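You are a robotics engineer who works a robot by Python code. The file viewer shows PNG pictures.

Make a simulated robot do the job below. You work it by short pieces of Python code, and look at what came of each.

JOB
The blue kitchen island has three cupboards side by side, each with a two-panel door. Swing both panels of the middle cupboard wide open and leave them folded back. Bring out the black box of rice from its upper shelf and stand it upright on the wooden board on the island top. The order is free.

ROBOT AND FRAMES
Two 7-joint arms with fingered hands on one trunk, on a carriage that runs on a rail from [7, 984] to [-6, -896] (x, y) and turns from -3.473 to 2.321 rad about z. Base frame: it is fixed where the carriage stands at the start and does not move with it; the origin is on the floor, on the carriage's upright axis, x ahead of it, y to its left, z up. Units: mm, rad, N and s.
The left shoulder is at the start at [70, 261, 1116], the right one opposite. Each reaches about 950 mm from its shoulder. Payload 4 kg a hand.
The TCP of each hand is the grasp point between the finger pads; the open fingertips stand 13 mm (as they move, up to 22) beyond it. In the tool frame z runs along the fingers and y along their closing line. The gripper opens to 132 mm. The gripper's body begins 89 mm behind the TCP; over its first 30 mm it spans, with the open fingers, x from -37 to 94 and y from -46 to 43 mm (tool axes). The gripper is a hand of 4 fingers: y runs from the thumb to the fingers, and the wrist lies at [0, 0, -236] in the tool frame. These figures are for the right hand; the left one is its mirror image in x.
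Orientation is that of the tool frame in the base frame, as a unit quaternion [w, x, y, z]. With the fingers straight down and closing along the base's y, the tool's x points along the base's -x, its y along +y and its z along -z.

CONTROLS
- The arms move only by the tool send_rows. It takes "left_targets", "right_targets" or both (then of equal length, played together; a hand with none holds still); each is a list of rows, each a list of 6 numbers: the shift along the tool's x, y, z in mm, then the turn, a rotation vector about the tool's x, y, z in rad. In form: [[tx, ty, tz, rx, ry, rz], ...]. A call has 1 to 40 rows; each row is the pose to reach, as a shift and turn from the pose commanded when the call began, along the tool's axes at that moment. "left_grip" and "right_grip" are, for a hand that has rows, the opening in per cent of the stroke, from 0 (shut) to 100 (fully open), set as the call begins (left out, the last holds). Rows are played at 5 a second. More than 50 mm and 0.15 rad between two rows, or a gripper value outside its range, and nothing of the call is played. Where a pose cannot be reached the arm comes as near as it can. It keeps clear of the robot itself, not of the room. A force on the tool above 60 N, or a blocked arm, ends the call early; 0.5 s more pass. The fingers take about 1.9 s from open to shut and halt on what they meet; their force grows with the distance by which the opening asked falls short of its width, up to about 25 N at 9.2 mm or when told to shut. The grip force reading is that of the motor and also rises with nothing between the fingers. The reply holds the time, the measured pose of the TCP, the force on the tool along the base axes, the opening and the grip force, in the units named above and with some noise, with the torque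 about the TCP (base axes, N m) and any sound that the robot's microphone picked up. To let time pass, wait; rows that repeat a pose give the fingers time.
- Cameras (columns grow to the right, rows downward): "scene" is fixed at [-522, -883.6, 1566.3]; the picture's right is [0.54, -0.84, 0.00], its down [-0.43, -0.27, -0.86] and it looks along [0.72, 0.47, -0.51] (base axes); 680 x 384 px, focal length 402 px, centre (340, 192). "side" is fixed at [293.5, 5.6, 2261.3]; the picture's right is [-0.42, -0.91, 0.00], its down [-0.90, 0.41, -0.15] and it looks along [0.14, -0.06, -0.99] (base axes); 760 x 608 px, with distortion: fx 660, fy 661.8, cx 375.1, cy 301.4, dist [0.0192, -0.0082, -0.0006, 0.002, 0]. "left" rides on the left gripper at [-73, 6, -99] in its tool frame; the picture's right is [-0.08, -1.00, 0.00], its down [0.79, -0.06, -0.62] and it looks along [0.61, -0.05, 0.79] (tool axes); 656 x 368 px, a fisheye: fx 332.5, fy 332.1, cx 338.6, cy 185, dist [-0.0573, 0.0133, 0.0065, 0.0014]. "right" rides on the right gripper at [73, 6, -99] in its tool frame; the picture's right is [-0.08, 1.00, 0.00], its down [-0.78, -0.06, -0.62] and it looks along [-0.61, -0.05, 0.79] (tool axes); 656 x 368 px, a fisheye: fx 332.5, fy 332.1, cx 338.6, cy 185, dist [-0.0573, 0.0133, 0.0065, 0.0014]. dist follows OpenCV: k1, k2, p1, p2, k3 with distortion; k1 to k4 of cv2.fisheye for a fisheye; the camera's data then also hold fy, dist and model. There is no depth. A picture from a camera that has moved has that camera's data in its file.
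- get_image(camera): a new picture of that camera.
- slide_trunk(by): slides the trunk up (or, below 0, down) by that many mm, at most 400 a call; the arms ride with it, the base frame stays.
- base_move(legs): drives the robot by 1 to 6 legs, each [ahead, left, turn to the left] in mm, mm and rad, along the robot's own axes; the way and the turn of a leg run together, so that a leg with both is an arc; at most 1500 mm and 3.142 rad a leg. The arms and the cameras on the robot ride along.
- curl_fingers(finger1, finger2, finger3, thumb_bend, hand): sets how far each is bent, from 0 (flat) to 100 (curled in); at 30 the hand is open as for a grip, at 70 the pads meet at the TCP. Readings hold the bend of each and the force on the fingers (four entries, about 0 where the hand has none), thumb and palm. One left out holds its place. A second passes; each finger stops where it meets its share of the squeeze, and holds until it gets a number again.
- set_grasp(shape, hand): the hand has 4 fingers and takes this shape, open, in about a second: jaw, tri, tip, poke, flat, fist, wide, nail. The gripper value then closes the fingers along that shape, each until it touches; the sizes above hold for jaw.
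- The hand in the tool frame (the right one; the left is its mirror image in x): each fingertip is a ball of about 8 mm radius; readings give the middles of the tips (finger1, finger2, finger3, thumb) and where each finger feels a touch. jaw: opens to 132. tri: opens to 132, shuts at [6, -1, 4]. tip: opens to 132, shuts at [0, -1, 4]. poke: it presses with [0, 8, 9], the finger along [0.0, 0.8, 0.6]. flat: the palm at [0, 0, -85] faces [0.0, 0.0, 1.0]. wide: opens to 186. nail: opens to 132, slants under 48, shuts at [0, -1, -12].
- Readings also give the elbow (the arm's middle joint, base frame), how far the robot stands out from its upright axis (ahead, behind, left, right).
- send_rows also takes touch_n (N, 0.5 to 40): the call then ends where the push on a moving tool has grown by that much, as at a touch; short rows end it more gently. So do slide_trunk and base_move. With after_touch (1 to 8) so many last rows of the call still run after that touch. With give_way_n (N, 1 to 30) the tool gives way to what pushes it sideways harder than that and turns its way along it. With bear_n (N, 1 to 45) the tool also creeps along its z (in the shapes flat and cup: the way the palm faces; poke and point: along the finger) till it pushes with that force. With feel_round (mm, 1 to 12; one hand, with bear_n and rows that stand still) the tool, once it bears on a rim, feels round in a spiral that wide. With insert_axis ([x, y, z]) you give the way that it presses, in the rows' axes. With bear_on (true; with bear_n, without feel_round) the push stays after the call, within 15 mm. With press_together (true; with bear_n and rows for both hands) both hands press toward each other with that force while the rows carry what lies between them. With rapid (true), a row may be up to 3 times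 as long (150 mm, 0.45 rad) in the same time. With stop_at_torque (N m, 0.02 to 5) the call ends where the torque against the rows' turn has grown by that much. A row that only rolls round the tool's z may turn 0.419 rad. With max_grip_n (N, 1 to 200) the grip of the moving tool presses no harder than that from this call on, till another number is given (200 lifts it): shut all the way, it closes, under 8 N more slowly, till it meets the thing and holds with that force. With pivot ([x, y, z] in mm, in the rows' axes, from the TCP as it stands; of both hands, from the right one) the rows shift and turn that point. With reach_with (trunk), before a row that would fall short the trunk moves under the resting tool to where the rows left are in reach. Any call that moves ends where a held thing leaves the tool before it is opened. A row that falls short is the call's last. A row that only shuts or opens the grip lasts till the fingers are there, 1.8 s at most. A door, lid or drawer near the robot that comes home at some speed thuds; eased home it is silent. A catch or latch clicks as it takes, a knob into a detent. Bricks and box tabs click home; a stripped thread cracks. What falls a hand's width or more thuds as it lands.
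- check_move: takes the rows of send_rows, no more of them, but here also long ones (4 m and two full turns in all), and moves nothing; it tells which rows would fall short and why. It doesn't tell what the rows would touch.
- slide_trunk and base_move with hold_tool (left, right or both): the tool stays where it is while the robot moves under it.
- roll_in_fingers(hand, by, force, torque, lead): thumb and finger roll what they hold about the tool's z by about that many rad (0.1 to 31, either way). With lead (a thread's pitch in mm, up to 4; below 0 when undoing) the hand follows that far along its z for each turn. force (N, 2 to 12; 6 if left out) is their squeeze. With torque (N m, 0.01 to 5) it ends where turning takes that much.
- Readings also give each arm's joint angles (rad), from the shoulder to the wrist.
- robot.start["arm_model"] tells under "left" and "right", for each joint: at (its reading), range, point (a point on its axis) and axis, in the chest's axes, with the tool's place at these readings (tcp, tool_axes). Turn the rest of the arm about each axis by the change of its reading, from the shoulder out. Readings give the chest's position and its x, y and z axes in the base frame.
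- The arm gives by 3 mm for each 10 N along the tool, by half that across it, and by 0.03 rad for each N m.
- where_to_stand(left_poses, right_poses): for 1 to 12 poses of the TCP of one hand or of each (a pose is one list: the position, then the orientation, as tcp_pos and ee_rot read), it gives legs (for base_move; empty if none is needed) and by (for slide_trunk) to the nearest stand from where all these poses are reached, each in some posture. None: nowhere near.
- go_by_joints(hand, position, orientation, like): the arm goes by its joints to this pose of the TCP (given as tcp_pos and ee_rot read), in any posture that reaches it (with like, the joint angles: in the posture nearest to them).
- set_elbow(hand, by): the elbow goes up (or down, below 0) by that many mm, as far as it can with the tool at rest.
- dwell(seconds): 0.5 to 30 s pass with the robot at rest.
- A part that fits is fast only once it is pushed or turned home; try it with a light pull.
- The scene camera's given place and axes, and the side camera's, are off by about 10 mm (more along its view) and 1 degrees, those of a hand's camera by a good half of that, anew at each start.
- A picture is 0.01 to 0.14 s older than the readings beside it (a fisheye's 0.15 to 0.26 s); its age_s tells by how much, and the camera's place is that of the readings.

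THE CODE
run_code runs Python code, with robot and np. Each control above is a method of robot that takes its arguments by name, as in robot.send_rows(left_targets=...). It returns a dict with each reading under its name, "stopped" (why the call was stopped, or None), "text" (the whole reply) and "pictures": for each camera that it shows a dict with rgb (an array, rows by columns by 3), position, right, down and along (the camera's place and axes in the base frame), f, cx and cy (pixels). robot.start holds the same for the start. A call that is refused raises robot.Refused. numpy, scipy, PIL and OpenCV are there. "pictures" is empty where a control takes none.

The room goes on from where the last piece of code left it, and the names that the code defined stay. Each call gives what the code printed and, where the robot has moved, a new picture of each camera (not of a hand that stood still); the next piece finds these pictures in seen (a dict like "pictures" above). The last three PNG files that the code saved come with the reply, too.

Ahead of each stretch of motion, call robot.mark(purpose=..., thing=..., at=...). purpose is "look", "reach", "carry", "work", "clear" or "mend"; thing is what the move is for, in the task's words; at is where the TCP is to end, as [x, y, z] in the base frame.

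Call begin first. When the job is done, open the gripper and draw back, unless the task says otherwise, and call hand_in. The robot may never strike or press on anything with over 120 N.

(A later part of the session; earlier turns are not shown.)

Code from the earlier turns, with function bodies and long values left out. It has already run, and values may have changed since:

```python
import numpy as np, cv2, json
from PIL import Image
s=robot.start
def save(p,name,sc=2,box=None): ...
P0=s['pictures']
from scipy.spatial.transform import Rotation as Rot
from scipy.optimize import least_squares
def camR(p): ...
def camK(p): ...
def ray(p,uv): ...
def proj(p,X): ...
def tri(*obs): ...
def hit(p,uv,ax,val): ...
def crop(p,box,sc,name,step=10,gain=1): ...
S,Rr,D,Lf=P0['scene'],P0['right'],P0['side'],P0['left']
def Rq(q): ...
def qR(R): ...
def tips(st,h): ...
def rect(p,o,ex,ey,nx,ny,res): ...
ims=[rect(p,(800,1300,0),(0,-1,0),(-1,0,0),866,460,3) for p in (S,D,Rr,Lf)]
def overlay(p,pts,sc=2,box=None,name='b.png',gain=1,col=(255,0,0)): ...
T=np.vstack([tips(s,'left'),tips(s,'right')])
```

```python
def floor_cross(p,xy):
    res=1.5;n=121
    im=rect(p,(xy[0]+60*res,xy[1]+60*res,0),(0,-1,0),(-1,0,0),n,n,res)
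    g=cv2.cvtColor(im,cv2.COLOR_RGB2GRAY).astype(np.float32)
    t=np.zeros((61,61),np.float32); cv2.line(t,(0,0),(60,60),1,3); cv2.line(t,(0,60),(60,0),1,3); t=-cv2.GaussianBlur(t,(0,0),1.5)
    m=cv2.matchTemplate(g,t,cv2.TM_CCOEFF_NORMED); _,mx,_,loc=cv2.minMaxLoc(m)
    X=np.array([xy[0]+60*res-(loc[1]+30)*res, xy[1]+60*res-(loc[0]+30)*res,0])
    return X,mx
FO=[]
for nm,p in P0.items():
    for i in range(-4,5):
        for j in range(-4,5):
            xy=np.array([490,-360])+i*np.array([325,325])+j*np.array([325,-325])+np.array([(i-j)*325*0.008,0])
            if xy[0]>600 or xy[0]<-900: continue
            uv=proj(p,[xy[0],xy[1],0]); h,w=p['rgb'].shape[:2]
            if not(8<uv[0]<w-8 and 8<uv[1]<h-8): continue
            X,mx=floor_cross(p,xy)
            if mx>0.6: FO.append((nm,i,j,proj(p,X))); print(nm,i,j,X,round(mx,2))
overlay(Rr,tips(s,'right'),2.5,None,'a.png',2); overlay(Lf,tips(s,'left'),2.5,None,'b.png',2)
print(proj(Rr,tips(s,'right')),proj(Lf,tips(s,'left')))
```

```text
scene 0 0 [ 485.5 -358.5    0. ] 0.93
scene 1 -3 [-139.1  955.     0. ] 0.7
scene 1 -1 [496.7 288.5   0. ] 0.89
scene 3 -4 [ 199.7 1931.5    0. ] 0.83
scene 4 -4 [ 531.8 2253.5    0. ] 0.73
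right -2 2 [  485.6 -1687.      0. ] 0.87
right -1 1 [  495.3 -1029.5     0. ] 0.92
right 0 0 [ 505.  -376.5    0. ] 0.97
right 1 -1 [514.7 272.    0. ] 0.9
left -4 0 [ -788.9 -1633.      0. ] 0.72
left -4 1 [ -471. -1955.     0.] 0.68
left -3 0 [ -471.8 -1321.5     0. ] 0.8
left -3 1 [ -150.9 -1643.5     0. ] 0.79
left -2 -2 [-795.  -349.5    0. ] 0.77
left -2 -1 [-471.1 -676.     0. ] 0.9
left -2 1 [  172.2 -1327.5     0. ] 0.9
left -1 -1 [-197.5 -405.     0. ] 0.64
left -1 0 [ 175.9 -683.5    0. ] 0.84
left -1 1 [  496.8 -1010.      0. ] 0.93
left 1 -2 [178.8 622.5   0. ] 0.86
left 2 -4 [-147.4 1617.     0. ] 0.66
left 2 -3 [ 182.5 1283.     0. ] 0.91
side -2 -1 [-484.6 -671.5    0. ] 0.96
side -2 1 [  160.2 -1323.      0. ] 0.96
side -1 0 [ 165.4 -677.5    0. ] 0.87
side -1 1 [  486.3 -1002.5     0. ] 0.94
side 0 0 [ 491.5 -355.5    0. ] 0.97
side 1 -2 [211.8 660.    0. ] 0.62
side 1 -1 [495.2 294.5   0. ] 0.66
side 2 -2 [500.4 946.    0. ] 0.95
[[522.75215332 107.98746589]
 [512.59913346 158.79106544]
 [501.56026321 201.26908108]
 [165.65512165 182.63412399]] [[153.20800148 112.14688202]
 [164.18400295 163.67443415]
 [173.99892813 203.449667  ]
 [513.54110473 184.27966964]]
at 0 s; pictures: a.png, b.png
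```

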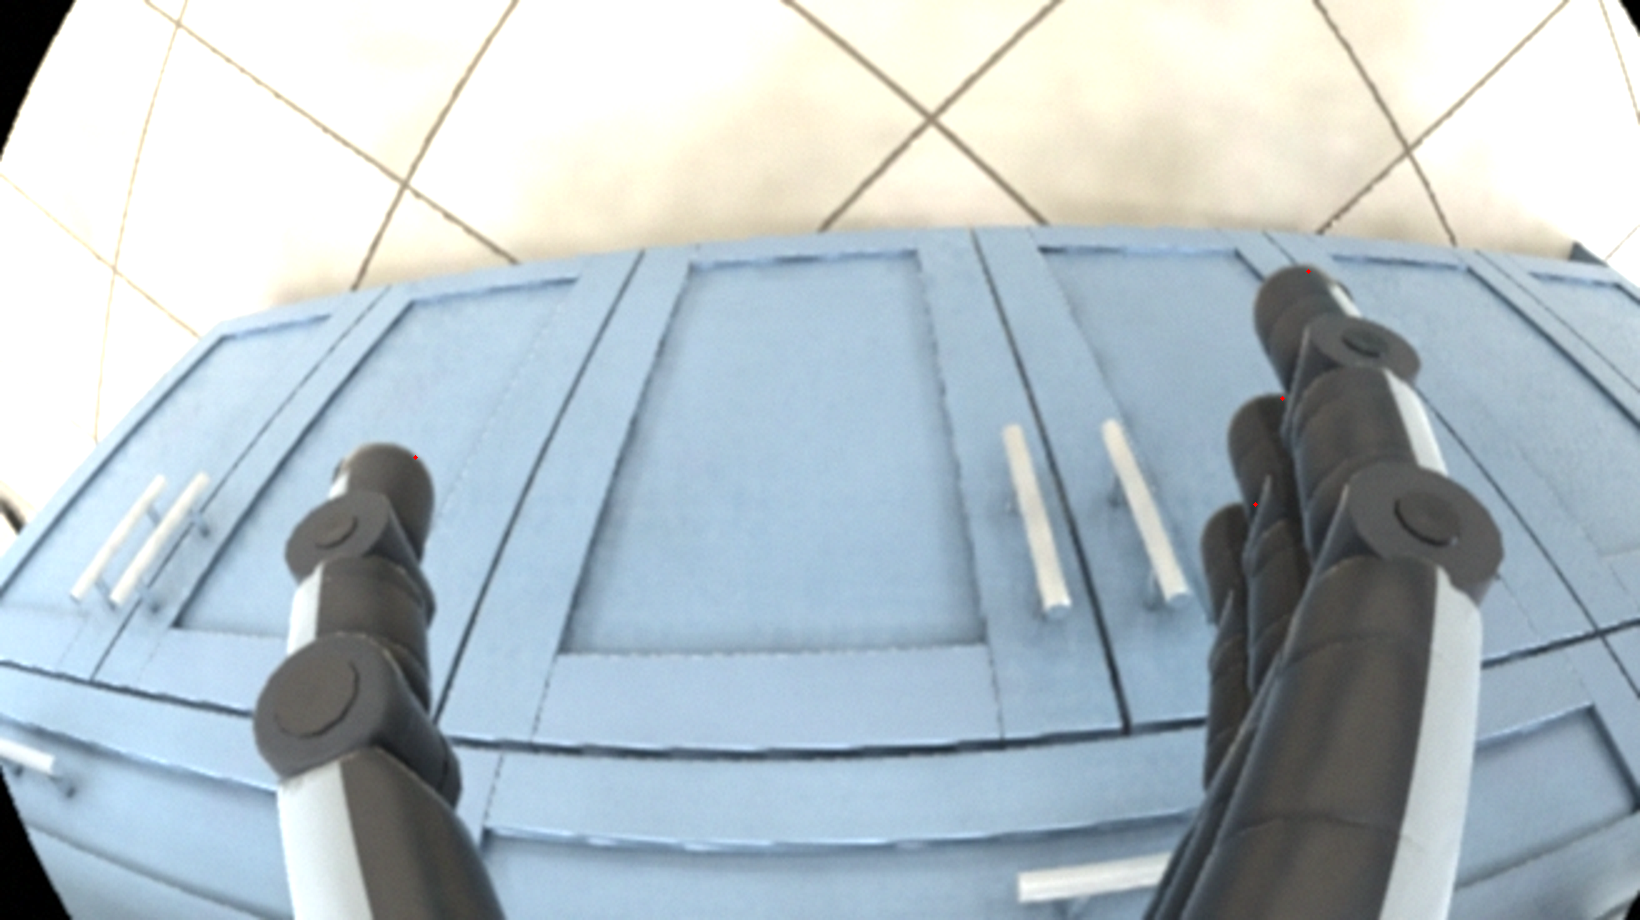

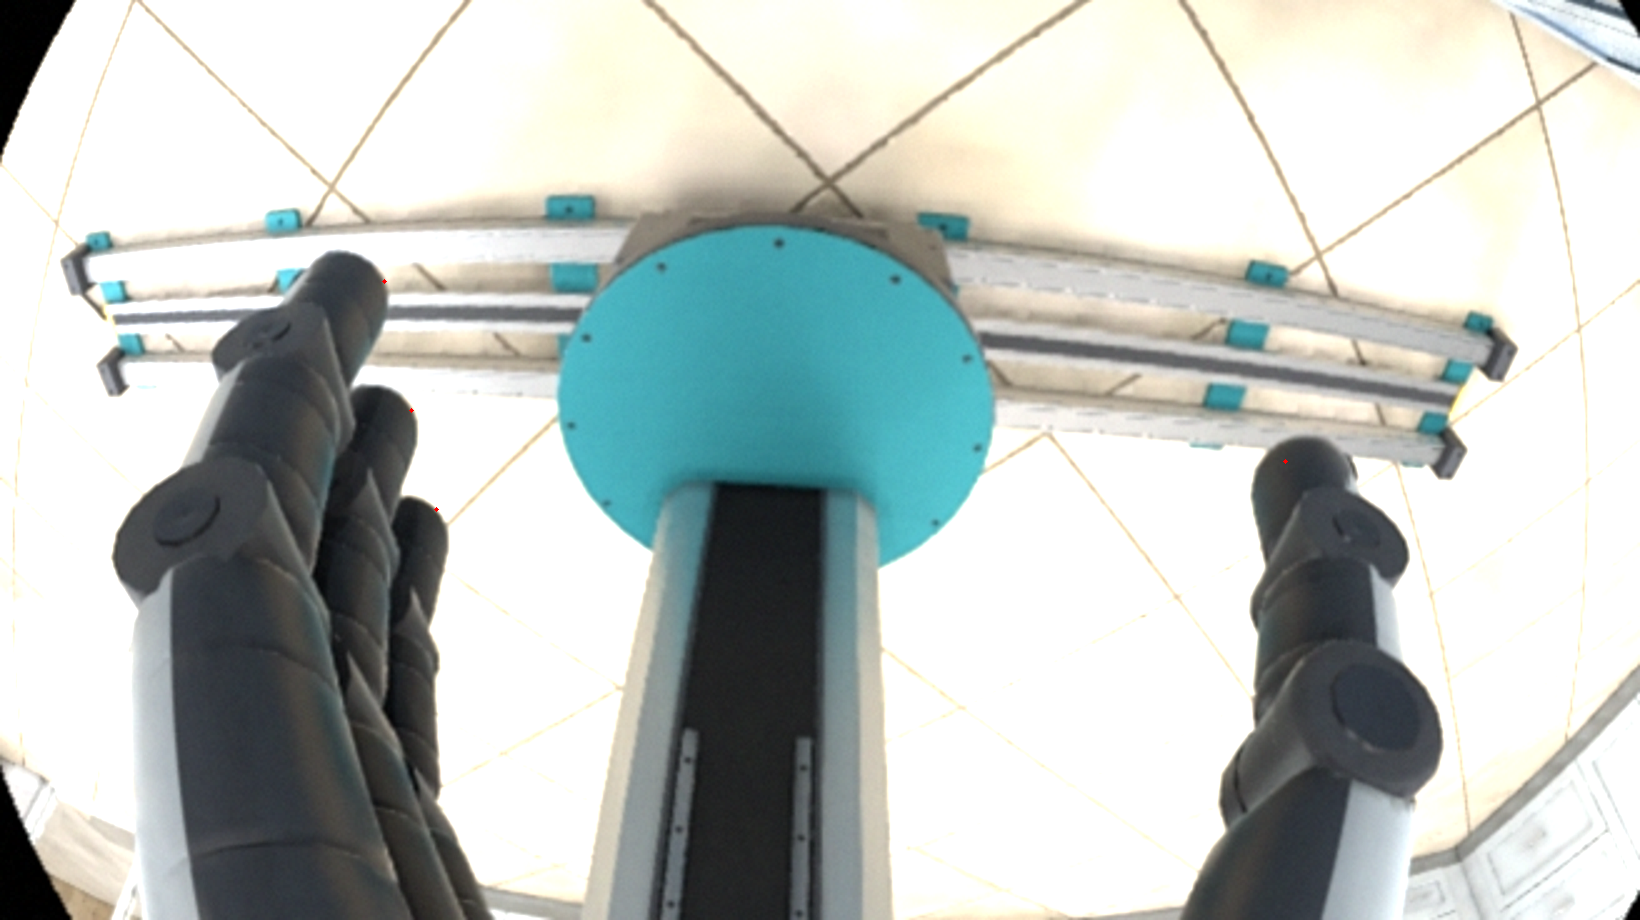

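```python
def adj(p,c):
    q=dict(p); R=camR(p); R2=R@Rot.from_rotvec(c[3:]).as_matrix()
    q['position']=np.array(p['position'])+R@np.array(c[:3]); q['right'],q['down'],q['along']=R2.T
    return q
names=['scene','side','right','left']
FO2=[f for f in FO if (f[0],f[1],f[2]) not in [('left',-1,-1),('side',1,-2),('left',-4,1),('left',2,-4)]]
FO2.append(('left',0,-1,np.array([830/2.5-.3,181/2.5-.3])))
tl={'left':np.array([[-23,74,5],[0,74,5],[23,74,5],[0,-76,4.]]),'right':np.array([[23,74,5],[0,74,5],[-23,74,5],[0,-76,4.]])}
TW={h:np.array(s[h+'_tcp_pos'])+tl[h]@Rq(s[h+'_ee_rot']).T for h in tl}
known=[]
for k,uv in enumerate([(1299,310),(1268,435),(1238,538),(386,490)]): known.append(('right',TW['right'][k],np.array(uv)/2.5-.3,2.5))
for k,uv in enumerate([(342,296),(378,424),(415,530),(1300,484)]): known.append(('left',TW['left'][k],np.array(uv)/2.5-.3,2.5))
for X,uv in [(TW['right'][0],(568,586)),(TW['right'][3],(951,695)),(TW['left'][3],(152,284))]: known.append(('scene',X,np.array(uv)/8-.5+[280,170],0.7))
for X,uv in [(TW['right'][0],(1089,410)),(TW['right'][1],(1064,362)),(TW['right'][2],(1040,315)),(TW['left'][0],(116,585)),(TW['left'][1],(138,633)),(TW['left'][2],(160,681)),(TW['left'][3],(455,488))]: known.append(('side',X,np.array(uv)/5-.5+[310,240],0.8))
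# cupboard params: xd(door face x at mid), ym, yaw, w(door width), zb, zt, hoff(stand-off), hy, hzb, hzt
def cup(c,d,y,z):
    a=c[2]; return np.array([c[0]-d*np.cos(a)-y*np.sin(a), c[1]-d*np.sin(a)+y*np.cos(a), z])
def cupobs(c):
    w,zb,zt,ho,hy,hzb,hzt=c[3:10]
    return [(cup(c,ho,-hy,hzt),{'scene':(378.8,242.7),'right':(422.3,243.5),'side':(465.7,247)}),
    (cup(c,ho,-hy,hzb),{'scene':(376.8,272),'right':(404.3,171),'side':(459,261)}),
    (cup(c,ho,hy,hzt),{'scene':(364.7,237.6),'right':(470.5,239),'side':(445,256)}),
    (cup(c,ho,hy,hzb),{'scene':(363.7,266),'right':(443.7,169),'side':(438,269.5)}),
    (cup(c,0,0,zb),{'scene':(369.7,333.5),'right':(388.5,91),'side':(430.5,280.5)}),
    (cup(c,0,0,zt),{'right':(450,291)}),
    (cup(c,0,-w,zb),{'scene':(442,372),'right':(257,100),'side':(522.5,239)}),
    (cup(c,0,w,zb),{'scene':(309,303),'right':(505,92)}),
    (cup(c,0,-w,zt),{'scene':(466.7,257.5),'right':(173,294)}),
    (cup(c,0,w,zt),{'scene':(305,197.5),'right':(641,253)})]
bobs=[((318,110.5),(158,153.5)),((324.5,123),(234.5,180)),((262.5,114.5),(109.5,269))]
def res0(x,verbose=False):
    C={n:adj(P0[n],x[6*i:6*i+6]) for i,n in enumerate(names)}
    r=[]
    for i,n in enumerate(names):
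        k=1 if i<2 else .55
        r+=list(x[6*i:6*i+3]/(np.array([6,6,12])*k))+list(x[6*i+3:6*i+6]/(0.011*k))
    g=x[24:28]; c=x[28:38]
    ca,sa=np.cos(g[3]),np.sin(g[3]); Rg=np.array([[ca,-sa],[sa,ca]])
    for n,i,j,uv in FO2:
        xy=g[:2]+Rg@(g[2]*np.array([i+j,i-j])); e=(proj(C[n],[*xy,0])-uv); r+=list(e/0.6)
        if verbose: print('floor',n,i,j,e.round(1))
    for n,X,uv,sg in known:
        e=proj(C[n],X)-uv; r+=list(e/sg)
        if verbose: print('tip',n,e.round(1))
    for X,o in cupobs(c):
        for n,uv in o.items():
            e=proj(C[n],X)-uv; r+=list(e/1.0)
            if verbose: print('cup',n,X.round(),e.round(1))
    for k,(a,b) in enumerate(bobs):
        X=[x[39+2*k],x[40+2*k],x[38]]; r+=list(proj(C['scene'],X)-a)+list(proj(C['side'],X)-b)
    return np.array(r)
x0=np.r_[np.zeros(24),490,-360,324,-0.007,590,-336,-0.007,342,105,712,35,30,512,655,931,963,200,840,76,775,381]
f=least_squares(res0,x0,loss='soft_l1',x_scale='jac'); X0=f.x
res0(X0,True); np.set_printoptions(suppress=True,precision=3,linewidth=160)
print(X0[:24].reshape(4,6)); print(X0[24:28],X0[28:38],X0[38:])
print(np.sqrt(np.diag(np.linalg.inv(f.jac.T@f.jac)))[24:])
COR={n:X0[6*i:6*i+6] for i,n in enumerate(names)}; CUP=X0[28:38]
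```

```text
floor scene 0 0 [0.2 0.2]
floor scene 1 -3 [-0. -0.]
floor scene 1 -1 [0. 0.]
floor scene 3 -4 [ 0.  -0.2]
floor scene 4 -4 [-0.2  0.1]
floor right -2 2 [0.1 0. ]
floor right -1 1 [0.1 0. ]
floor right 0 0 [ 0.2 -0. ]
floor right 1 -1 [ 0.2 -0. ]
floor left -4 0 [-0.1  0.2]
floor left -3 0 [-0.2 -0.1]
floor left -3 1 [-0.1 -0.1]
floor left -2 -2 [ 0.6 -0. ]
floor left -2 -1 [0.3 0.1]
floor left -2 1 [-0.1 -0.1]
floor left -1 0 [0.  0.2]
floor left -1 1 [-0.  -0.2]
floor left 1 -2 [ 0.3 -0.5]
floor left 2 -3 [-0.1 -0.2]
floor side -2 -1 [ 0.2 -0.2]
floor side -2 1 [ 0.1 -0. ]
floor side -1 0 [-0.1  0.3]
floor side -1 1 [-0. -0.]
floor side 0 0 [-0.1  0.2]
floor side 1 -1 [-0.1 -0.2]
floor side 2 -2 [-0.  -0.1]
floor left 0 -1 [-0.3  0.6]
tip right [-0.5  0.3]
tip right [ 0.3 -0.1]
tip right [ 0.5 -0.1]
tip right [-0.1 -0.1]
tip left [1.1 0.1]
tip left [-0.1  0.2]
tip left [-1.4  0.5]
tip left [-0.  -1.4]
tip scene [-0.1  0.5]
tip scene [-0.4 -0. ]
tip scene [-0.1  0.3]
tip side [-0.1 -0.2]
tip side [ 0.1 -0. ]
tip side [0.2 0. ]
tip side [ 0.4 -0. ]
tip side [ 0.3 -0.1]
tip side [ 0.2 -0.1]
tip side [-1.1  0.1]
cup scene [ 552. -371.  658.] [ 0.3 -0.4]
cup right [ 552. -371.  658.] [ 0.4 -0.2]
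cup side [ 552. -371.  658.] [0.4 0.3]
cup scene [ 552. -371.  516.] [ 0.1 -0.2]
cup right [ 552. -371.  516.] [-0.3 -0.1]
cup side [ 552. -371.  516.] [-0.3 -1. ]
cup scene [ 552. -311.  658.] [ 0.3 -0.8]
cup right [ 552. -311.  658.] [ 0.3 -0.2]
cup side [ 552. -311.  658.] [-0.8  1.2]
cup scene [ 552. -311.  516.] [-0.2  0. ]
cup right [ 552. -311.  516.] [-0.8  0.1]
cup side [ 552. -311.  516.] [ 0.5 -0.4]
cup scene [ 588. -341.  110.] [-0.   0.3]
cup right [ 588. -341.  110.] [-0.6 -0.2]
cup side [ 588. -341.  110.] [-0.6  0.5]
cup right [ 588. -341.  706.] [0.4 0.2]
cup scene [ 585. -681.  110.] [ 0.2 -0.7]
cup right [ 585. -681.  110.] [ 0.6 -0.3]
cup side [ 585. -681.  110.] [-0.1  0.3]
cup scene [590.  -0. 110.] [-0.  -0.7]
cup right [590.  -0. 110.] [0.2 0.3]
cup scene [ 585. -681.  706.] [0.3 0.1]
cup right [ 585. -681.  706.] [-0.7  0.7]
cup scene [590.  -0. 706.] [-0.1  0.5]
cup right [590.  -0. 706.] [-2.5 -1. ]
[[-0.297  2.871 -5.684  0.004  0.002 -0.011]
 [ 0.271 -2.118  8.492  0.003  0.004  0.002]
 [ 2.867 -5.308  1.64   0.005  0.007 -0.003]
 [ 1.091 -3.61   7.848 -0.004  0.003  0.006]]
[ 495.504 -367.739  323.664   -0.009] [ 587.78  -340.841   -0.007  340.461  110.329  705.609   35.607   30.035  515.725  658.394] [939.813 956.278 190.438 836.791  68.581 770.233 371.08 ]
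[1.727 1.463 0.428 0.002 2.337 1.07  0.004 2.01  4.979 1.829 2.328 0.684 2.67  1.854 4.412 3.558 2.688 3.142 2.426 3.195 2.806]
at 0 s; pictures: none, as the robot has not moved
```

```python
def fix(p,n): return adj(p,COR[n])
Sc,Dc,Rc=fix(S,'scene'),fix(D,'side'),fix(Rr,'right')
for z in (915,922,930):
    print(z,[hit(Dc,uv,2,z) for uv in [(0,440),(380,268),(560,188)]],[hit(Sc,uv,2,z) for uv in [(426,196),(490,216.5),(680,286)]])
print('board',[hit(Dc,uv,2,940) for uv in [(158,153.5),(234.5,180),(188.5,296.5),(109.5,269)]])
print('vase',hit(Dc,(337,55),2,922),hit(Sc,(409,130),2,922))
AM=s['arm_model']
def fk(h,q,chest=np.zeros(3),CR=np.eye(3)):
    m=AM[h]; R=np.eye(3); t=np.zeros(3); pts=[]
    for i in range(7):
        p=np.array(m['point'][i]); a=np.array(m['axis'][i]); a=a/np.linalg.norm(a)
        pts.append(R@p+t)
        Ri=Rot.from_rotvec(a*(q[i]-m['at'][i])).as_matrix()
        t=R@(p-Ri@p)+t; R=R@Ri
    tcp=R@np.array(m['tcp'])+t; RT=R@np.array(m['tool_axes']).T
    return chest+CR@tcp, CR@RT, chest+np.array(pts)@CR.T
for h in AM: print(h,fk(h,s[h+'_joint angles'],np.array(s['chest position'])))
def ik(h,X,R,q0,chest,CR=np.eye(3),w=0.02,qpref=None):
    rg=np.array(AM[h]['range']); qp=np.array(q0 if qpref is None else qpref)
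    def r(q):
        p,RR,_=fk(h,q,chest,CR); return np.r_[(p-X)/100,Rot.from_matrix(RR@R.T).as_rotvec()*2,w*(q-qp)]
    f=least_squares(r,np.clip(q0,rg[:,0]+.03,rg[:,1]-.03),bounds=(rg[:,0]+.02,rg[:,1]-.02))
    return f.x,np.linalg.norm(r(f.x)[:6])*100
def hs(h,yaw=0,pitch=0,roll=0):
    # handshake pose, camera up; yaw about base z, pitch>0 = fingers down
    B=np.array([[0,0,1],[0,-1,0],[1,0,0.]]) if h=='right' else np.array([[0,0,1],[0,1,0],[-1,0,0.]])
    return Rot.from_euler('ZYX',[yaw,pitch,roll]).as_matrix()@B
def row(p0,R0,p,R): return [*map(float,R0.T@(np.array(p)-p0)),*map(float,Rot.from_matrix(R0.T@R).as_rotvec())]
pl,Rl=np.array(s['left_tcp_pos']),Rq(s['left_ee_rot'])
r=robot.check_move(left_targets=[row(pl,Rl,(480,30,620),hs('left')),row(pl,Rl,(552,30,590),hs('left'))]); print(r['text']); print(r.keys())
```

```text
915 [array([548.6, 698.9, 915. ]), array([ 546.5, -129.6,  915. ]), array([ 542.4, -545.6,  915. ])] [array([ 542.3, -526.9,  915. ]), array([ 537.2, -728.8,  915. ]), array([  489.5, -1177.7,   915. ])]
922 [array([547.2, 695.3, 922. ]), array([ 545.2, -128.9,  922. ]), array([ 541.2, -542.7,  922. ])] [array([ 530.8, -530.8,  922. ]), array([ 525.8, -730.5,  922. ]), array([  478.6, -1174.5,   922. ])]
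930 [array([545.7, 691.1, 930. ]), array([ 543.7, -128.1,  930. ]), array([ 539.7, -539.4,  930. ])] [array([ 517.6, -535.2,  930. ]), array([ 512.7, -732.4,  930. ]), array([  466.1, -1171. ,   930. ])]
board [array([956.2, 190.4, 940. ]), array([836.8,  68.3, 940. ]), array([651.1, 247.8, 940. ]), array([770.2, 371.2, 940. ])]
vase [1009.6 -242.1  922. ] [1014.9 -252.1  922. ]
left (array([409.075, -37.421, 807.724]), array([[-1.   , -0.001, -0.001],
       [-0.001,  1.   ,  0.001],
       [ 0.001,  0.001, -1.   ]]), array([[  71.4  ,  187.4  , 1115.6  ],
       [  71.4  ,  260.5  , 1115.6  ],
       [ 173.168,  277.782, 1072.616],
       [ 417.882,  288.033,  977.69 ],
       [ 455.742,  185.402,  991.469],
       [ 409.177,  -37.619, 1044.024],
       [ 409.23 ,  -37.573,  989.024]]))
right (array([ 347.096, -458.7  ,  812.195]), array([[-1.   , -0.002, -0.   ],
       [-0.002,  1.   , -0.001],
       [ 0.   , -0.001, -1.   ]]), array([[  71.4  , -188.4  , 1115.6  ],
       [  71.4  , -261.5  , 1115.6  ],
       [  69.09 , -368.512, 1147.861],
       [  91.765, -622.738, 1210.163],
       [ 172.588, -571.768, 1155.069],
       [ 347.144, -458.53 , 1048.495],
       [ 347.133, -458.546,  993.495]]))
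left hand would fall short: row 1, 2 (row 1: joint 3, 5 at its end (1 is at the shoulder); short by 38.0 mm and 0.279 rad; another posture of the arm reaches the last pose; with reach_with the robot looks for a place from which the rows are in reach)
left fingertips at the last pose, as now bent (base frame): [[557.0, 105.0, 613.0], [557.0, 105.0, 590.0], [557.0, 105.0, 567.0], [556.0, -45.0, 589.0]]
dict_keys(['stopped', 'text', 'left hand would fall short', 'left fingertips at the last pose, as now bent (base frame)', 'pictures'])
at 0 s; pictures: scene, side
```

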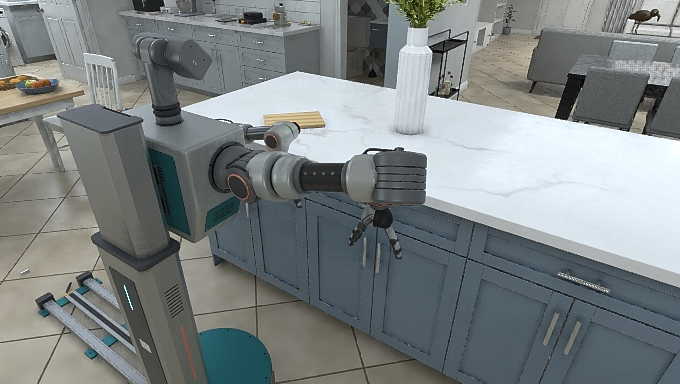

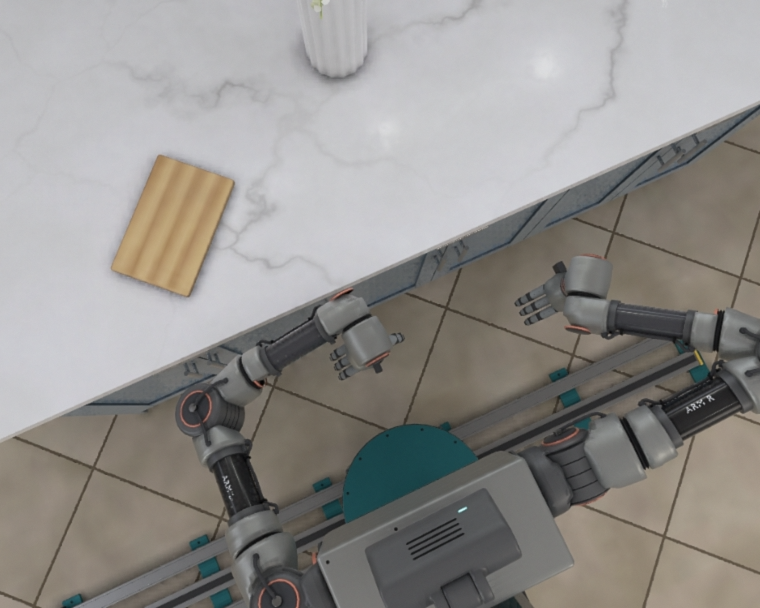

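```python
ISL=-0.007
HING={'left':cup(CUP,0,CUP[3],0),'right':cup(CUP,0,-CUP[3],0)}
SG={'left':1,'right':-1}
def doorpt(h,th,r,d,z,H=None):
    # r along the door from the hinge, d out of its outer face
    sg=SG[h]; a=ISL-sg*th
    u=np.array([np.sin(a)*sg,-np.cos(a)*sg,0]); n=np.array([-np.cos(a),-np.sin(a),0])
    return (HING[h] if H is None else H)+r*u+d*n+[0,0,z]
for h in SG: print([doorpt(h,np.radians(t),310.5,35.6,587).round() for t in (0,45,90,135)])
rng=np.random.default_rng(0)
def margin(h,q):
    rg=np.array(AM[h]['range']); return np.minimum(q-rg[:,0],rg[:,1]-q)
for zs in (1116,950,850):
  for h in ('left','right'):
    ch=np.array([-1,-341,zs]); X=doorpt(h,0,310.5,35.6,587); R=hs(h,ISL)
    for qp in ([0.3,0.5,0,1.2,1.5,0.8,0],[0.3,0.5,0,1.2,-1.5,-0.8,0],[0.3,0.5,0,1.2,-1.5,0.8,0],[0.3,0.5,0,1.2,1.5,-0.8,0]):
        q,e=ik(h,X,R,np.array(qp),ch,w=0.01)
        print(zs,h,q.round(2),round(e,1),fk(h,q,ch)[2][3].round())
```

```text
[array([ 552., -311.,  587.]), array([ 344., -193.,  587.]), array([280.,  37., 587.]), array([397., 246., 587.])]
[array([ 552., -371.,  587.]), array([ 342., -485.,  587.]), array([ 275., -715.,  587.]), array([ 389., -925.,  587.])]
1116 left [-0.02 -0.02 -0.75  1.38  1.34  0.77  0.28] 0.0 [  85. -108.  743.]
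1116 left [-0.04 -0.1  -0.41  1.02 -2.5  -0.7  -2.21] 0.0 [  81. -131.  746.]
1116 left [-0.1  -0.2  -0.2   1.09 -2.84 -0.6  -2.04] 0.0 [  62. -161.  751.]
1116 left [-0.1  -0.14 -0.58  1.36  1.09  0.63  0.37] 0.0 [  59. -148.  748.]
1116 right [-0.02 -0.03 -0.75  1.37  1.34  0.78  0.28] 0.0 [  85. -571.  744.]
1116 right [-0.04 -0.11 -0.41  1.01 -2.49 -0.72 -2.23] 0.0 [  82. -547.  746.]
1116 right [-0.1  -0.21 -0.19  1.08 -2.83 -0.62 -2.06] 0.0 [  63. -517.  752.]
1116 right [-0.1  -0.15 -0.57  1.35  1.09  0.65  0.37] 0.0 [  59. -530.  749.]
950 left [-0.04  0.11 -0.73  1.98  1.94  0.79 -0.43] 0.0 [ 78. -61. 577.]
950 left [-0.31 -0.36 -0.16  1.72 -2.84 -0.14 -2.26] 0.0 [  -6. -216.  610.]
950 left [-0.31 -0.36 -0.16  1.72 -2.84 -0.14 -2.26] 0.0 [  -6. -216.  610.]
950 left [-0.26 -0.19 -0.41  1.98  1.94  0.37 -0.69] 0.0 [   4. -164.  591.]
950 right [-0.04  0.09 -0.73  1.97  1.92  0.8  -0.43] 0.0 [  76. -615.  576.]
950 right [-0.31 -0.38 -0.16  1.72 -2.84 -0.15 -2.27] 0.0 [  -7. -461.  612.]
950 right [-0.31 -0.38 -0.16  1.72 -2.84 -0.15 -2.27] 0.0 [  -7. -461.  612.]
950 right [-0.27 -0.23 -0.4   1.97  1.91  0.35 -0.68] 0.0 [   1. -506.  595.]
850 left [ 0.1   0.16 -0.78  2.2   2.2   1.01 -0.7 ] 0.0 [127. -43. 482.]
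850 left [-0.3  -0.38 -0.29  1.83 -2.17 -0.15 -2.98] 15.4 [  -4. -227.  514.]
850 left [-0.32 -0.38 -0.19  1.98 -2.84  0.09 -2.29] 18.3 [  -9. -224.  514.]
850 left [-0.12 -0.07 -0.54  2.19  2.26  0.69 -0.96] 0.0 [  50. -122.  479.]
850 right [ 0.09  0.14 -0.78  2.2   2.18  1.02 -0.7 ] 0.0 [ 124. -633.  481.]
850 right [-0.3  -0.38 -0.3   1.82 -2.18 -0.18 -2.98] 15.8 [  -4. -455.  514.]
850 right [-0.32 -0.38 -0.19  1.97 -2.84  0.07 -2.29] 20.5 [ -10. -458.  514.]
850 right [-0.14 -0.09 -0.53  2.19  2.23  0.68 -0.96] 0.0 [  46. -551.  480.]
at 0 s; pictures: none, as the robot has not moved
```

```python
def Rz(a): return Rot.from_euler('z',a).as_matrix()
def arc_test(h,by,zs,hd,psi,pitch=0,verbose=False,q0=None,thmax=171):
    ch=np.array([by*0.007,by,zs]); CR=Rz(hd); q=np.array([0,0.3,-0.9,1.4,1.4,0.9,0.2]) if q0 is None else np.array(q0)
    for th in range(0,thmax,10):
        X=doorpt(h,np.radians(th),310.5,35.6,587); R=hs(h,ISL-SG[h]*np.radians(psi(th)),pitch)
        q,e=ik(h,X,R,q,ch,CR,w=0.01)
        if verbose: print(th,round(psi(th)),q.round(2),round(e,1),fk(h,q,ch,CR)[2][3].round(),fk(h,q,ch,CR)[2][5].round())
        if e>2: return th-10
    return th
for nm,psi in [('fixed',lambda t:t),('lag',lambda t:t-min(50,max(0,(t-50)*0.6)))]:
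  for zs in (1116,1030,950):
    print(nm,zs,[(by,hd,arc_test('left',by,zs,hd,psi)) for by in (-341,-250,-170,-100) for hd in (0,-0.4)])
```

```text
fixed 1116 [(-341, 0, 90), (-341, -0.4, 90), (-250, 0, 100), (-250, -0.4, 110), (-170, 0, 110), (-170, -0.4, 120), (-100, 0, -10), (-100, -0.4, 120)]
fixed 1030 [(-341, 0, 100), (-341, -0.4, 100), (-250, 0, 110), (-250, -0.4, 110), (-170, 0, 120), (-170, -0.4, 120), (-100, 0, -10), (-100, -0.4, 130)]
fixed 950 [(-341, 0, 100), (-341, -0.4, 100), (-250, 0, 120), (-250, -0.4, 120), (-170, 0, 120), (-170, -0.4, 130), (-100, 0, 130), (-100, -0.4, 140)]
lag 1116 [(-341, 0, 100), (-341, -0.4, 100), (-250, 0, 120), (-250, -0.4, 120), (-170, 0, 130), (-170, -0.4, 130), (-100, 0, -10), (-100, -0.4, 140)]
lag 1030 [(-341, 0, 120), (-341, -0.4, 110), (-250, 0, 130), (-250, -0.4, 130), (-170, 0, 140), (-170, -0.4, 140), (-100, 0, -10), (-100, -0.4, 150)]
lag 950 [(-341, 0, 120), (-341, -0.4, 120), (-250, 0, 130), (-250, -0.4, 130), (-170, 0, 140), (-170, -0.4, 140), (-100, 0, 150), (-100, -0.4, 150)]
at 0 s; pictures: none, as the robot has not moved
```

```python
arc_test('right',-511,1030,0,lambda t:t,verbose=True)
print()
arc_test('right',-511,1030,0,lambda t:t-min(50,max(0,(t-50)*0.6)),verbose=True)
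def jpath(h,q0,q1,ch,CR=np.eye(3),n=11):
    for t in np.linspace(0,1,n):
        q=np.array(q0)*(1-t)+np.array(q1)*t; p,R,P=fk(h,q,ch,CR)
        print(round(t,1),'tcp',p.round(),'z',R[:,2].round(2),'wr',P[5].round(),'el',P[3].round())
ch=np.array([-3.5,-511,1030]); q,e=ik('right',doorpt('right',0,310.5,120,587),hs('right',ISL),np.array([0,0.3,-0.9,1.4,1.4,0.9,0.2]),ch,w=0.01); print(q,e)
jpath('right',s['right_joint angles'],q,ch)
ch=np.array([-1,-171,1030]); q,e=ik('left',doorpt('left',0,310.5,120,587),hs('left',ISL),np.array([0,0.3,-0.9,1.4,1.4,0.9,0.2]),ch,w=0.01); print(q,e)
jpath('left',s['left_joint angles'],q,ch)
```

```text
0 0 [ 0.12 -0.29 -0.93  1.25  1.49  0.97  0.01] 0.0 [ 128. -640.  686.] [ 316. -369.  587.]
10 10 [ 0.01 -0.11 -0.99  1.53  1.57  0.83 -0.08] 0.0 [  87. -704.  663.] [ 266. -420.  587.]
20 20 [-0.06  0.08 -1.04  1.75  1.66  0.71 -0.12] 0.0 [  61. -774.  656.] [ 225. -480.  587.]
30 30 [-0.09  0.28 -1.08  1.91  1.7   0.59 -0.1 ] 0.0 [  49. -847.  664.] [ 196. -546.  587.]
40 40 [-0.1   0.47 -1.12  2.03  1.66  0.48  0.02] 0.0 [  46. -917.  686.] [ 178. -615.  587.]
50 50 [-0.05  0.68 -1.23  2.11  1.45  0.44  0.31] 0.0 [  61. -983.  722.] [ 173. -687.  587.]
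60 60 [ 0.12  0.88 -1.47  2.11  1.14  0.51  0.7 ] 0.0 [  100. -1038.   770.] [ 180. -759.  587.]
70 70 [ 0.32  1.01 -1.74  2.04  0.79  0.64  1.09] 0.0 [  133. -1072.   817.] [ 200. -828.  587.]
80 80 [ 0.52  1.1  -1.93  1.91  0.48  0.81  1.42] 0.0 [  153. -1090.   854.] [ 231. -893.  587.]
90 90 [ 0.67  1.13 -2.05  1.73  0.24  1.02  1.67] 0.0 [  170. -1097.   876.] [ 273. -951.  587.]
100 100 [ 0.79  1.11 -2.12  1.52  0.08  1.27  1.83] 0.0 [  190. -1093.   884.] [  325. -1001.   587.]
110 110 [ 0.88  1.03 -2.17  1.26 -0.03  1.54  1.9 ] 0.0 [  219. -1078.   880.] [  384. -1042.   587.]
120 120 [ 0.92  0.9  -2.23  0.92 -0.09  1.84  1.89] 0.0 [  256. -1047.   862.] [  450. -1071.   587.]
130 130 [ 1.05  0.76 -2.55  0.7  -0.02  1.99  1.77] 19.9 [  299. -1015.   867.] [  506. -1086.   609.]

0 0 [ 0.12 -0.29 -0.93  1.25  1.49  0.97  0.01] 0.0 [ 128. -640.  686.] [ 316. -369.  587.]
10 10 [ 0.01 -0.11 -0.99  1.53  1.57  0.83 -0.08] 0.0 [  87. -704.  663.] [ 266. -420.  587.]
20 20 [-0.06  0.08 -1.04  1.75  1.66  0.71 -0.12] 0.0 [  61. -774.  656.] [ 225. -480.  587.]
30 30 [-0.09  0.28 -1.08  1.91  1.7   0.59 -0.1 ] 0.0 [  49. -847.  664.] [ 196. -546.  587.]
40 40 [-0.1   0.47 -1.12  2.03  1.66  0.48  0.02] 0.0 [  46. -917.  686.] [ 178. -615.  587.]
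50 50 [-0.05  0.68 -1.23  2.11  1.45  0.44  0.31] 0.0 [  61. -983.  722.] [ 173. -687.  587.]
60 54 [-0.    0.84 -1.37  2.13  1.23  0.52  0.55] 0.0 [   72. -1030.   759.] [ 159. -745.  587.]
70 58 [ 0.07  0.99 -1.5   2.12  1.01  0.63  0.8 ] 0.0 [   84. -1066.   799.] [ 155. -806.  587.]
80 62 [ 0.14  1.11 -1.61  2.06  0.81  0.74  1.04] 0.0 [   93. -1091.   837.] [ 161. -868.  587.]
90 66 [ 0.22  1.2  -1.69  1.95  0.63  0.87  1.26] 0.0 [   99. -1108.   868.] [ 177. -930.  587.]
100 70 [ 0.3   1.25 -1.73  1.81  0.48  1.01  1.46] 0.0 [  105. -1116.   888.] [ 203. -990.  587.]
110 74 [ 0.38  1.26 -1.75  1.64  0.36  1.16  1.64] 0.0 [  114. -1118.   896.] [  238. -1046.   587.]
120 78 [ 0.47  1.23 -1.76  1.42  0.28  1.33  1.8 ] 0.0 [  130. -1113.   890.] [  282. -1096.   587.]
130 82 [ 0.56  1.15 -1.79  1.15  0.23  1.52  1.93] 0.0 [  156. -1099.   873.] [  334. -1140.   587.]
140 90 [ 0.66  0.94 -1.88  0.68  0.19  1.85  2.03] 0.0 [  209. -1055.   832.] [  410. -1177.   587.]
150 100 [ 0.9   0.79 -2.52  0.47  0.56  1.99  1.97] 31.9 [  264. -1025.   839.] [  469. -1188.   620.]
[-0.051 -0.244 -1.022  1.413  1.415  1.034 -0.029] 0.0030055274979853444
0.0 tcp [ 342. -969.  727.] z [-0. -0. -1.] wr [ 342. -969.  963.] el [   87. -1133.  1125.]
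0.1 tcp [ 381. -907.  675.] z [ 0.11  0.31 -0.95] wr [ 355. -979.  899.] el [   92. -1145.  1045.]
0.2 tcp [ 418. -844.  637.] z [ 0.24  0.55 -0.8 ] wr [ 363. -973.  827.] el [   95. -1139.   966.]
0.3 tcp [ 452. -783.  609.] z [ 0.38  0.7  -0.61] wr [ 364. -949.  753.] el [   96. -1117.   889.]
0.4 tcp [ 480. -726.  587.] z [ 0.52  0.76 -0.4 ] wr [ 358. -905.  682.] el [   95. -1079.   818.]
0.5 tcp [ 501. -670.  569.] z [ 0.65  0.73 -0.21] wr [ 347. -841.  619.] el [   92. -1027.   758.]
0.6 tcp [ 512. -613.  555.] z [ 0.77  0.63 -0.07] wr [ 329. -762.  571.] el [  87. -963.  709.]
0.7 tcp [ 514. -555.  547.] z [0.87 0.49 0.02] wr [ 308. -670.  541.] el [  82. -891.  676.]
0.8 tcp [ 507. -494.  547.] z [0.94 0.32 0.06] wr [ 284. -570.  533.] el [  76. -813.  658.]
0.9 tcp [ 491. -431.  560.] z [0.99 0.15 0.05] wr [ 258. -467.  548.] el [  70. -734.  658.]
1.0 tcp [ 468. -370.  587.] z [ 1.   -0.01  0.  ] wr [ 231. -368.  587.] el [  65. -656.  674.]
[-0.058 -0.227 -1.024  1.436  1.422  1.02  -0.035] 0.0029576955769829395
0.0 tcp [ 407. -208.  722.] z [-0.  0. -1.] wr [ 407. -208.  958.] el [415. 118. 892.]
0.1 tcp [ 302. -243.  737.] z [-0.44 -0.12 -0.89] wr [ 405. -214.  948.] el [397. 104. 851.]
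0.2 tcp [ 226. -268.  794.] z [-0.78 -0.21 -0.59] wr [ 411. -218.  932.] el [373.  89. 813.]
0.3 tcp [ 196. -281.  872.] z [-0.96 -0.25 -0.15] wr [ 422. -222.  907.] el [345.  75. 778.]
0.4 tcp [ 215. -283.  946.] z [-0.91 -0.24  0.33] wr [ 431. -226.  869.] el [312.  62. 747.]
0.5 tcp [ 277. -278.  992.] z [-0.66 -0.19  0.73] wr [ 433. -233.  820.] el [276.  48. 721.]
0.6 tcp [ 362. -270.  991.] z [-0.26 -0.12  0.96] wr [ 423. -241.  764.] el [236.  34. 700.]
0.7 tcp [ 445. -264.  937.] z [ 0.21 -0.05  0.98] wr [ 396. -254.  706.] el [194.  20. 685.]
0.8 tcp [ 500. -267.  838.] z [0.62 0.01 0.78] wr [ 353. -269.  653.] el [151.   7. 675.]
0.9 tcp [ 510. -281.  713.] z [0.9  0.03 0.43] wr [ 296. -288.  612.] el [108.  -7. 671.]
1.0 tcp [ 468. -310.  587.] z [ 1.   -0.01  0.  ] wr [ 232. -308.  587.] el [ 65. -20. 673.]
at 0 s; pictures: none, as the robot has not moved
```

```python
def brief(r,hands=('left','right')):
    print('t',r.get('t'),'stopped',r['stopped'],'base',r.get('robot x, y, heading'),'chest',r.get('chest position'))
    for h in hands:
        if h+'_tcp_pos' in r:
            R=Rq(r[h+'_ee_rot'])
            print(h,'p',r[h+'_tcp_pos'],'z',R[:,2].round(3),'y',R[:,1].round(3),'F',r[h+'_force'],'T',r[h+'_torque'],'open',r[h+'_opening'],'gf',r[h+'_gripper_force'],'\n   q',r[h+'_joint angles'],'el',r[h+'_elbow'],'ff',r[h+'_finger forces'])
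    ex=[l for l in r['text'].split('\n') if not l.startswith(('left_','right_','t:','chest','robot x','stands out','trunk travel'))]
    if ex: print(ex)
robot.mark(purpose='reach',thing='left panel of the middle cupboard door',at=[556,-311,587])
r=robot.base_move(legs=[[0,-173,0]]); brief(r)
r=robot.slide_trunk(by=-125); brief(r); st=r
```

```text
t 1.9 stopped None base [0.7, -168.4, -0.01] chest [-1.1, -169.5, 1115.7]
left p [406.4, -209.2, 809.8] z [ 0.002 -0.    -1.   ] y [0.006 1.    0.   ] F [0.1, -1.2, 1.1] T [0.03, 0.0, 0.0] open 131.9 gf 0.0 
   q [1.171, 0.155, -1.318, 1.738, -1.939, 1.808, -0.082] el [415.7, 117.1, 976.0] ff [0.0, 0.0, 0.0, 0.0, 0.1, 0.0]
right p [342.5, -630.7, 811.8] z [ 0.  0. -1.] y [0.004 1.    0.   ] F [-0.1, 0.2, 0.1] T [0.04, -0.01, 0.02] open 131.7 gf 0.0 
   q [0.073, 1.864, -0.517, 2.505, 1.391, -1.077, -0.681] el [84.8, -790.5, 1209.4] ff [0.0, 0.0, 0.0, 0.0, 0.0, 0.0]
t 3.9 stopped None base [0.7, -168.7, -0.01] chest [-1.3, -169.4, 990.0]
left p [406.4, -210.1, 685.7] z [ 0.002 -0.002 -1.   ] y [ 0.006  1.    -0.002] F [0.4, -0.2, -0.1] T [-0.01, 0.02, -0.01] open 131.9 gf 0.1 
   q [1.175, 0.155, -1.316, 1.74, -1.937, 1.808, -0.08] el [416.0, 117.2, 856.0] ff [0.0, 0.1, 0.1, 0.2, 0.1, 0.1]
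right p [342.1, -629.5, 687.6] z [ 0.  0. -1.] y [0.004 1.    0.   ] F [-0.6, -0.1, -0.5] T [0.01, 0.0, -0.01] open 131.7 gf 0.1 
   q [0.075, 1.868, -0.517, 2.508, 1.395, -1.075, -0.681] el [83.9, -794.0, 1084.1] ff [0.0, 0.1, 0.0, 0.0, 0.1, 0.1]
at 4 s; pictures: scene, right, left, side
```

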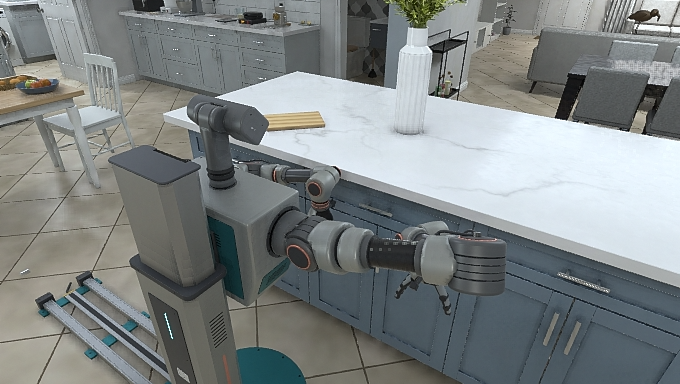

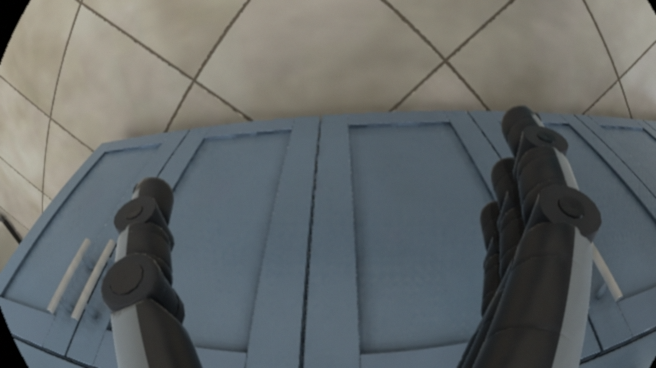

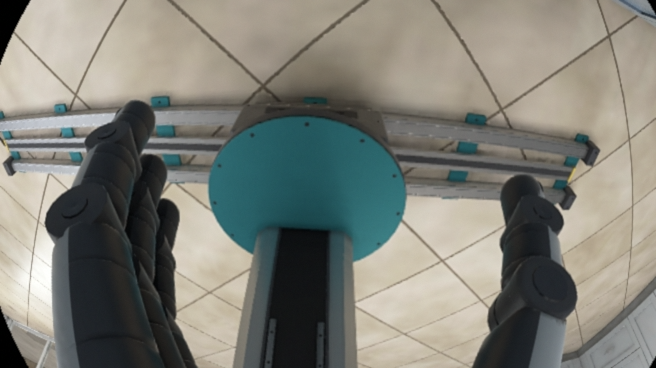

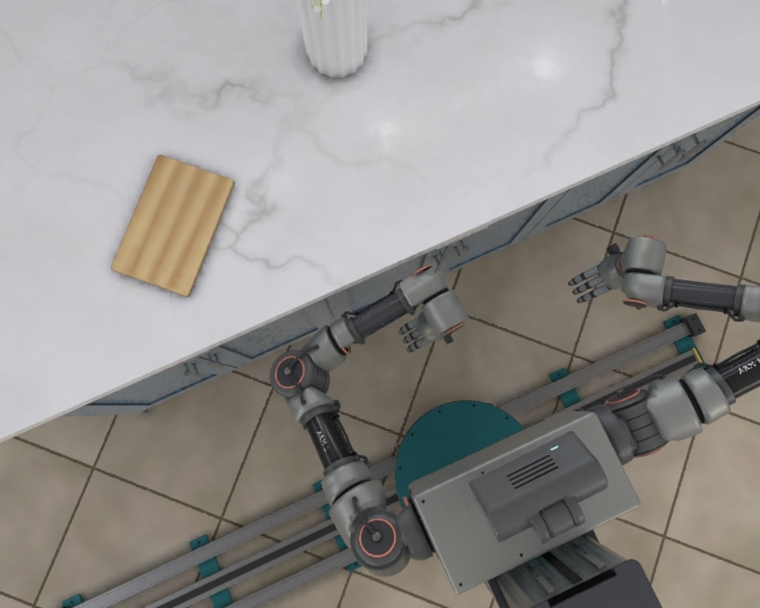

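```python
from scipy.optimize import minimize
from scipy.spatial.transform import Slerp
def pose(st,h): return np.array(st[h+'_tcp_pos']),Rq(st[h+'_ee_rot'])
def chest(st): return np.array(st['chest position']),np.array(st['chest axes']).T
def resample(P,Rs,dl=40,da=0.13,ease=True,nmin=2):
    P=np.array(P,float); RR=Rot.from_matrix(np.array(Rs))
    d=np.linalg.norm(np.diff(P,axis=0),axis=1)/dl; a=(RR[:-1].inv()*RR[1:]).magnitude()/da
    c=np.r_[0,np.cumsum(np.maximum(np.maximum(d,a),1e-6))]
    n=max(nmin,int(np.ceil(c[-1])))
    w=np.ones(n)
    if ease and n>=3: w=np.r_[0.5,np.ones(n-1),0.5]
    t=np.minimum(np.cumsum(w)/w.sum()*c[-1],c[-1])
    sl=Slerp(c,RR)
    return [(np.array([np.interp(x,c,P[:,k]) for k in range(3)]),sl(x).as_matrix()) for x in t]
def rows_of(st,h,poses,base=None):
    p0,R0=pose(st,h) if base is None else base
    return [row(p0,R0,p,R) for p,R in poses]
ch,CR=chest(st); q0=np.array(st['left_joint angles'])
Xpre=doorpt('left',0,310.5,35.6+75,587); Rpre=hs('left',ISL)
q1,e=ik('left',Xpre,Rpre,np.array([0,0.3,-0.9,1.4,1.4,0.9,0.2]),ch,CR,w=0.01); print(q1,e)
def bez(x,n=25):
    t=np.linspace(0,1,n)[:,None]; a,b=x[:7],x[7:]
    return (1-t)**3*q0+3*(1-t)**2*t*a+3*(1-t)*t**2*b+t**3*q1
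hp=np.array([[0,80,10],[0,-80,10],[-90,0,-100],[0,0,20]])
def cost(x):
    Q=bez(x); F=[fk('left',q,ch,CR) for q in Q]; P=np.array([f[0] for f in F]); RR=Rot.from_matrix([f[1] for f in F])
    c=np.sum(np.diff(P,axis=0)**2)/300**2+np.sum((RR[:-1].inv()*RR[1:]).magnitude()**2)+0.25*np.sum(np.diff(Q,axis=0)**2)
    for f,q in zip(F,Q):
        c+=np.sum(np.maximum(0,(f[0]+hp@f[1].T)[:,0]-505)**2)/100**2+max(0,f[2][5][0]-410)**2/50**2+max(0,0.5-q[5])**2*3+np.sum(np.maximum(0,0.15-margin('left',q))**2)*5
    return c
o=minimize(cost,np.r_[q0*2/3+q1/3,q0/3+q1*2/3],method='L-BFGS-B',options={'maxiter':60}); QB=bez(o.x,41)
for q in QB[::4]:
    p,R,P=fk('left',q,ch,CR); print(q.round(2),'tcp',p.round(),'z',R[:,2].round(2),'wr',P[5].round(),'el',P[3].round())
F=[fk('left',q,ch,CR) for q in QB]
path=resample([f[0] for f in F],[f[1] for f in F]); print(len(path))
arc=[(doorpt('left',np.radians(t),310.5,30,587),hs('left',ISL-np.radians(t))) for t in range(0,91,15)]
print(robot.check_move(left_targets=rows_of(st,'left',path+arc))['text'])
```

```text
[-0.063 -0.223 -1.005  1.567  1.496  0.991 -0.179] 0.004896050942698253
[ 1.18  0.16 -1.32  1.74 -1.94  1.81 -0.08] tcp [ 407. -209.  685.] z [ 0. -0. -1.] wr [ 406. -209.  921.] el [417. 117. 854.]
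[ 0.97  0.28 -1.26  1.8  -1.7   1.6   0.  ] tcp [ 324. -216.  663.] z [-0.36 -0.25 -0.9 ] wr [ 410. -157.  876.] el [379. 163. 792.]
[ 0.79  0.35 -1.25  1.8  -1.43  1.45  0.07] tcp [ 258. -225.  672.] z [-0.65 -0.43 -0.63] wr [ 411. -124.  821.] el [335. 190. 745.]
[ 0.63  0.38 -1.25  1.74 -1.13  1.33  0.11] tcp [ 223. -239.  697.] z [-0.79 -0.56 -0.26] wr [ 409. -108.  758.] el [291. 199. 708.]
[ 0.49  0.36 -1.27  1.66 -0.81  1.25  0.13] tcp [ 223. -257.  721.] z [-0.75 -0.65  0.14] wr [ 400. -104.  687.] el [249. 194. 678.]
[ 0.37  0.31 -1.29  1.56 -0.47  1.2   0.13] tcp [ 256. -276.  732.] z [-0.52 -0.7   0.49] wr [ 379. -110.  616.] el [209. 177. 654.]
[ 0.26  0.24 -1.3   1.48 -0.11  1.16  0.11] tcp [ 308. -290.  722.] z [-0.16 -0.68  0.71] wr [ 346. -129.  553.] el [172. 149. 635.]
[ 0.16  0.14 -1.29  1.42  0.27  1.13  0.07] tcp [ 367. -297.  692.] z [ 0.26 -0.58  0.77] wr [ 305. -161.  510.] el [139. 113. 623.]
[ 0.08  0.03 -1.25  1.4   0.67  1.1   0.01] tcp [ 420. -298.  649.] z [ 0.65 -0.39  0.65] wr [ 265. -207.  496.] el [109.  71. 619.]
[ 0.   -0.1  -1.15  1.44  1.08  1.05 -0.07] tcp [ 455. -300.  605.] z [ 0.92 -0.16  0.36] wr [ 238. -262.  519.] el [ 83.  27. 622.]
[-0.06 -0.22 -1.    1.57  1.5   0.99 -0.18] tcp [ 477. -310.  587.] z [ 1.   -0.01  0.  ] wr [ 241. -308.  587.] el [ 64. -17. 632.]
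39
Traceback (most recent call last):
  File "code12", line 38, in <module>
    print(robot.check_move(left_targets=rows_of(st,'left',path+arc))['text'])
          ~~~~~~~~~~~~~~~~^^^^^^^^^^^^^^^^^^^^^^^^^^^^^^^^^^^^^^^^^^
Refused: the rows must be a list of 1 to 40 entries
at 4 s; pictures: none, as the robot has not moved
```

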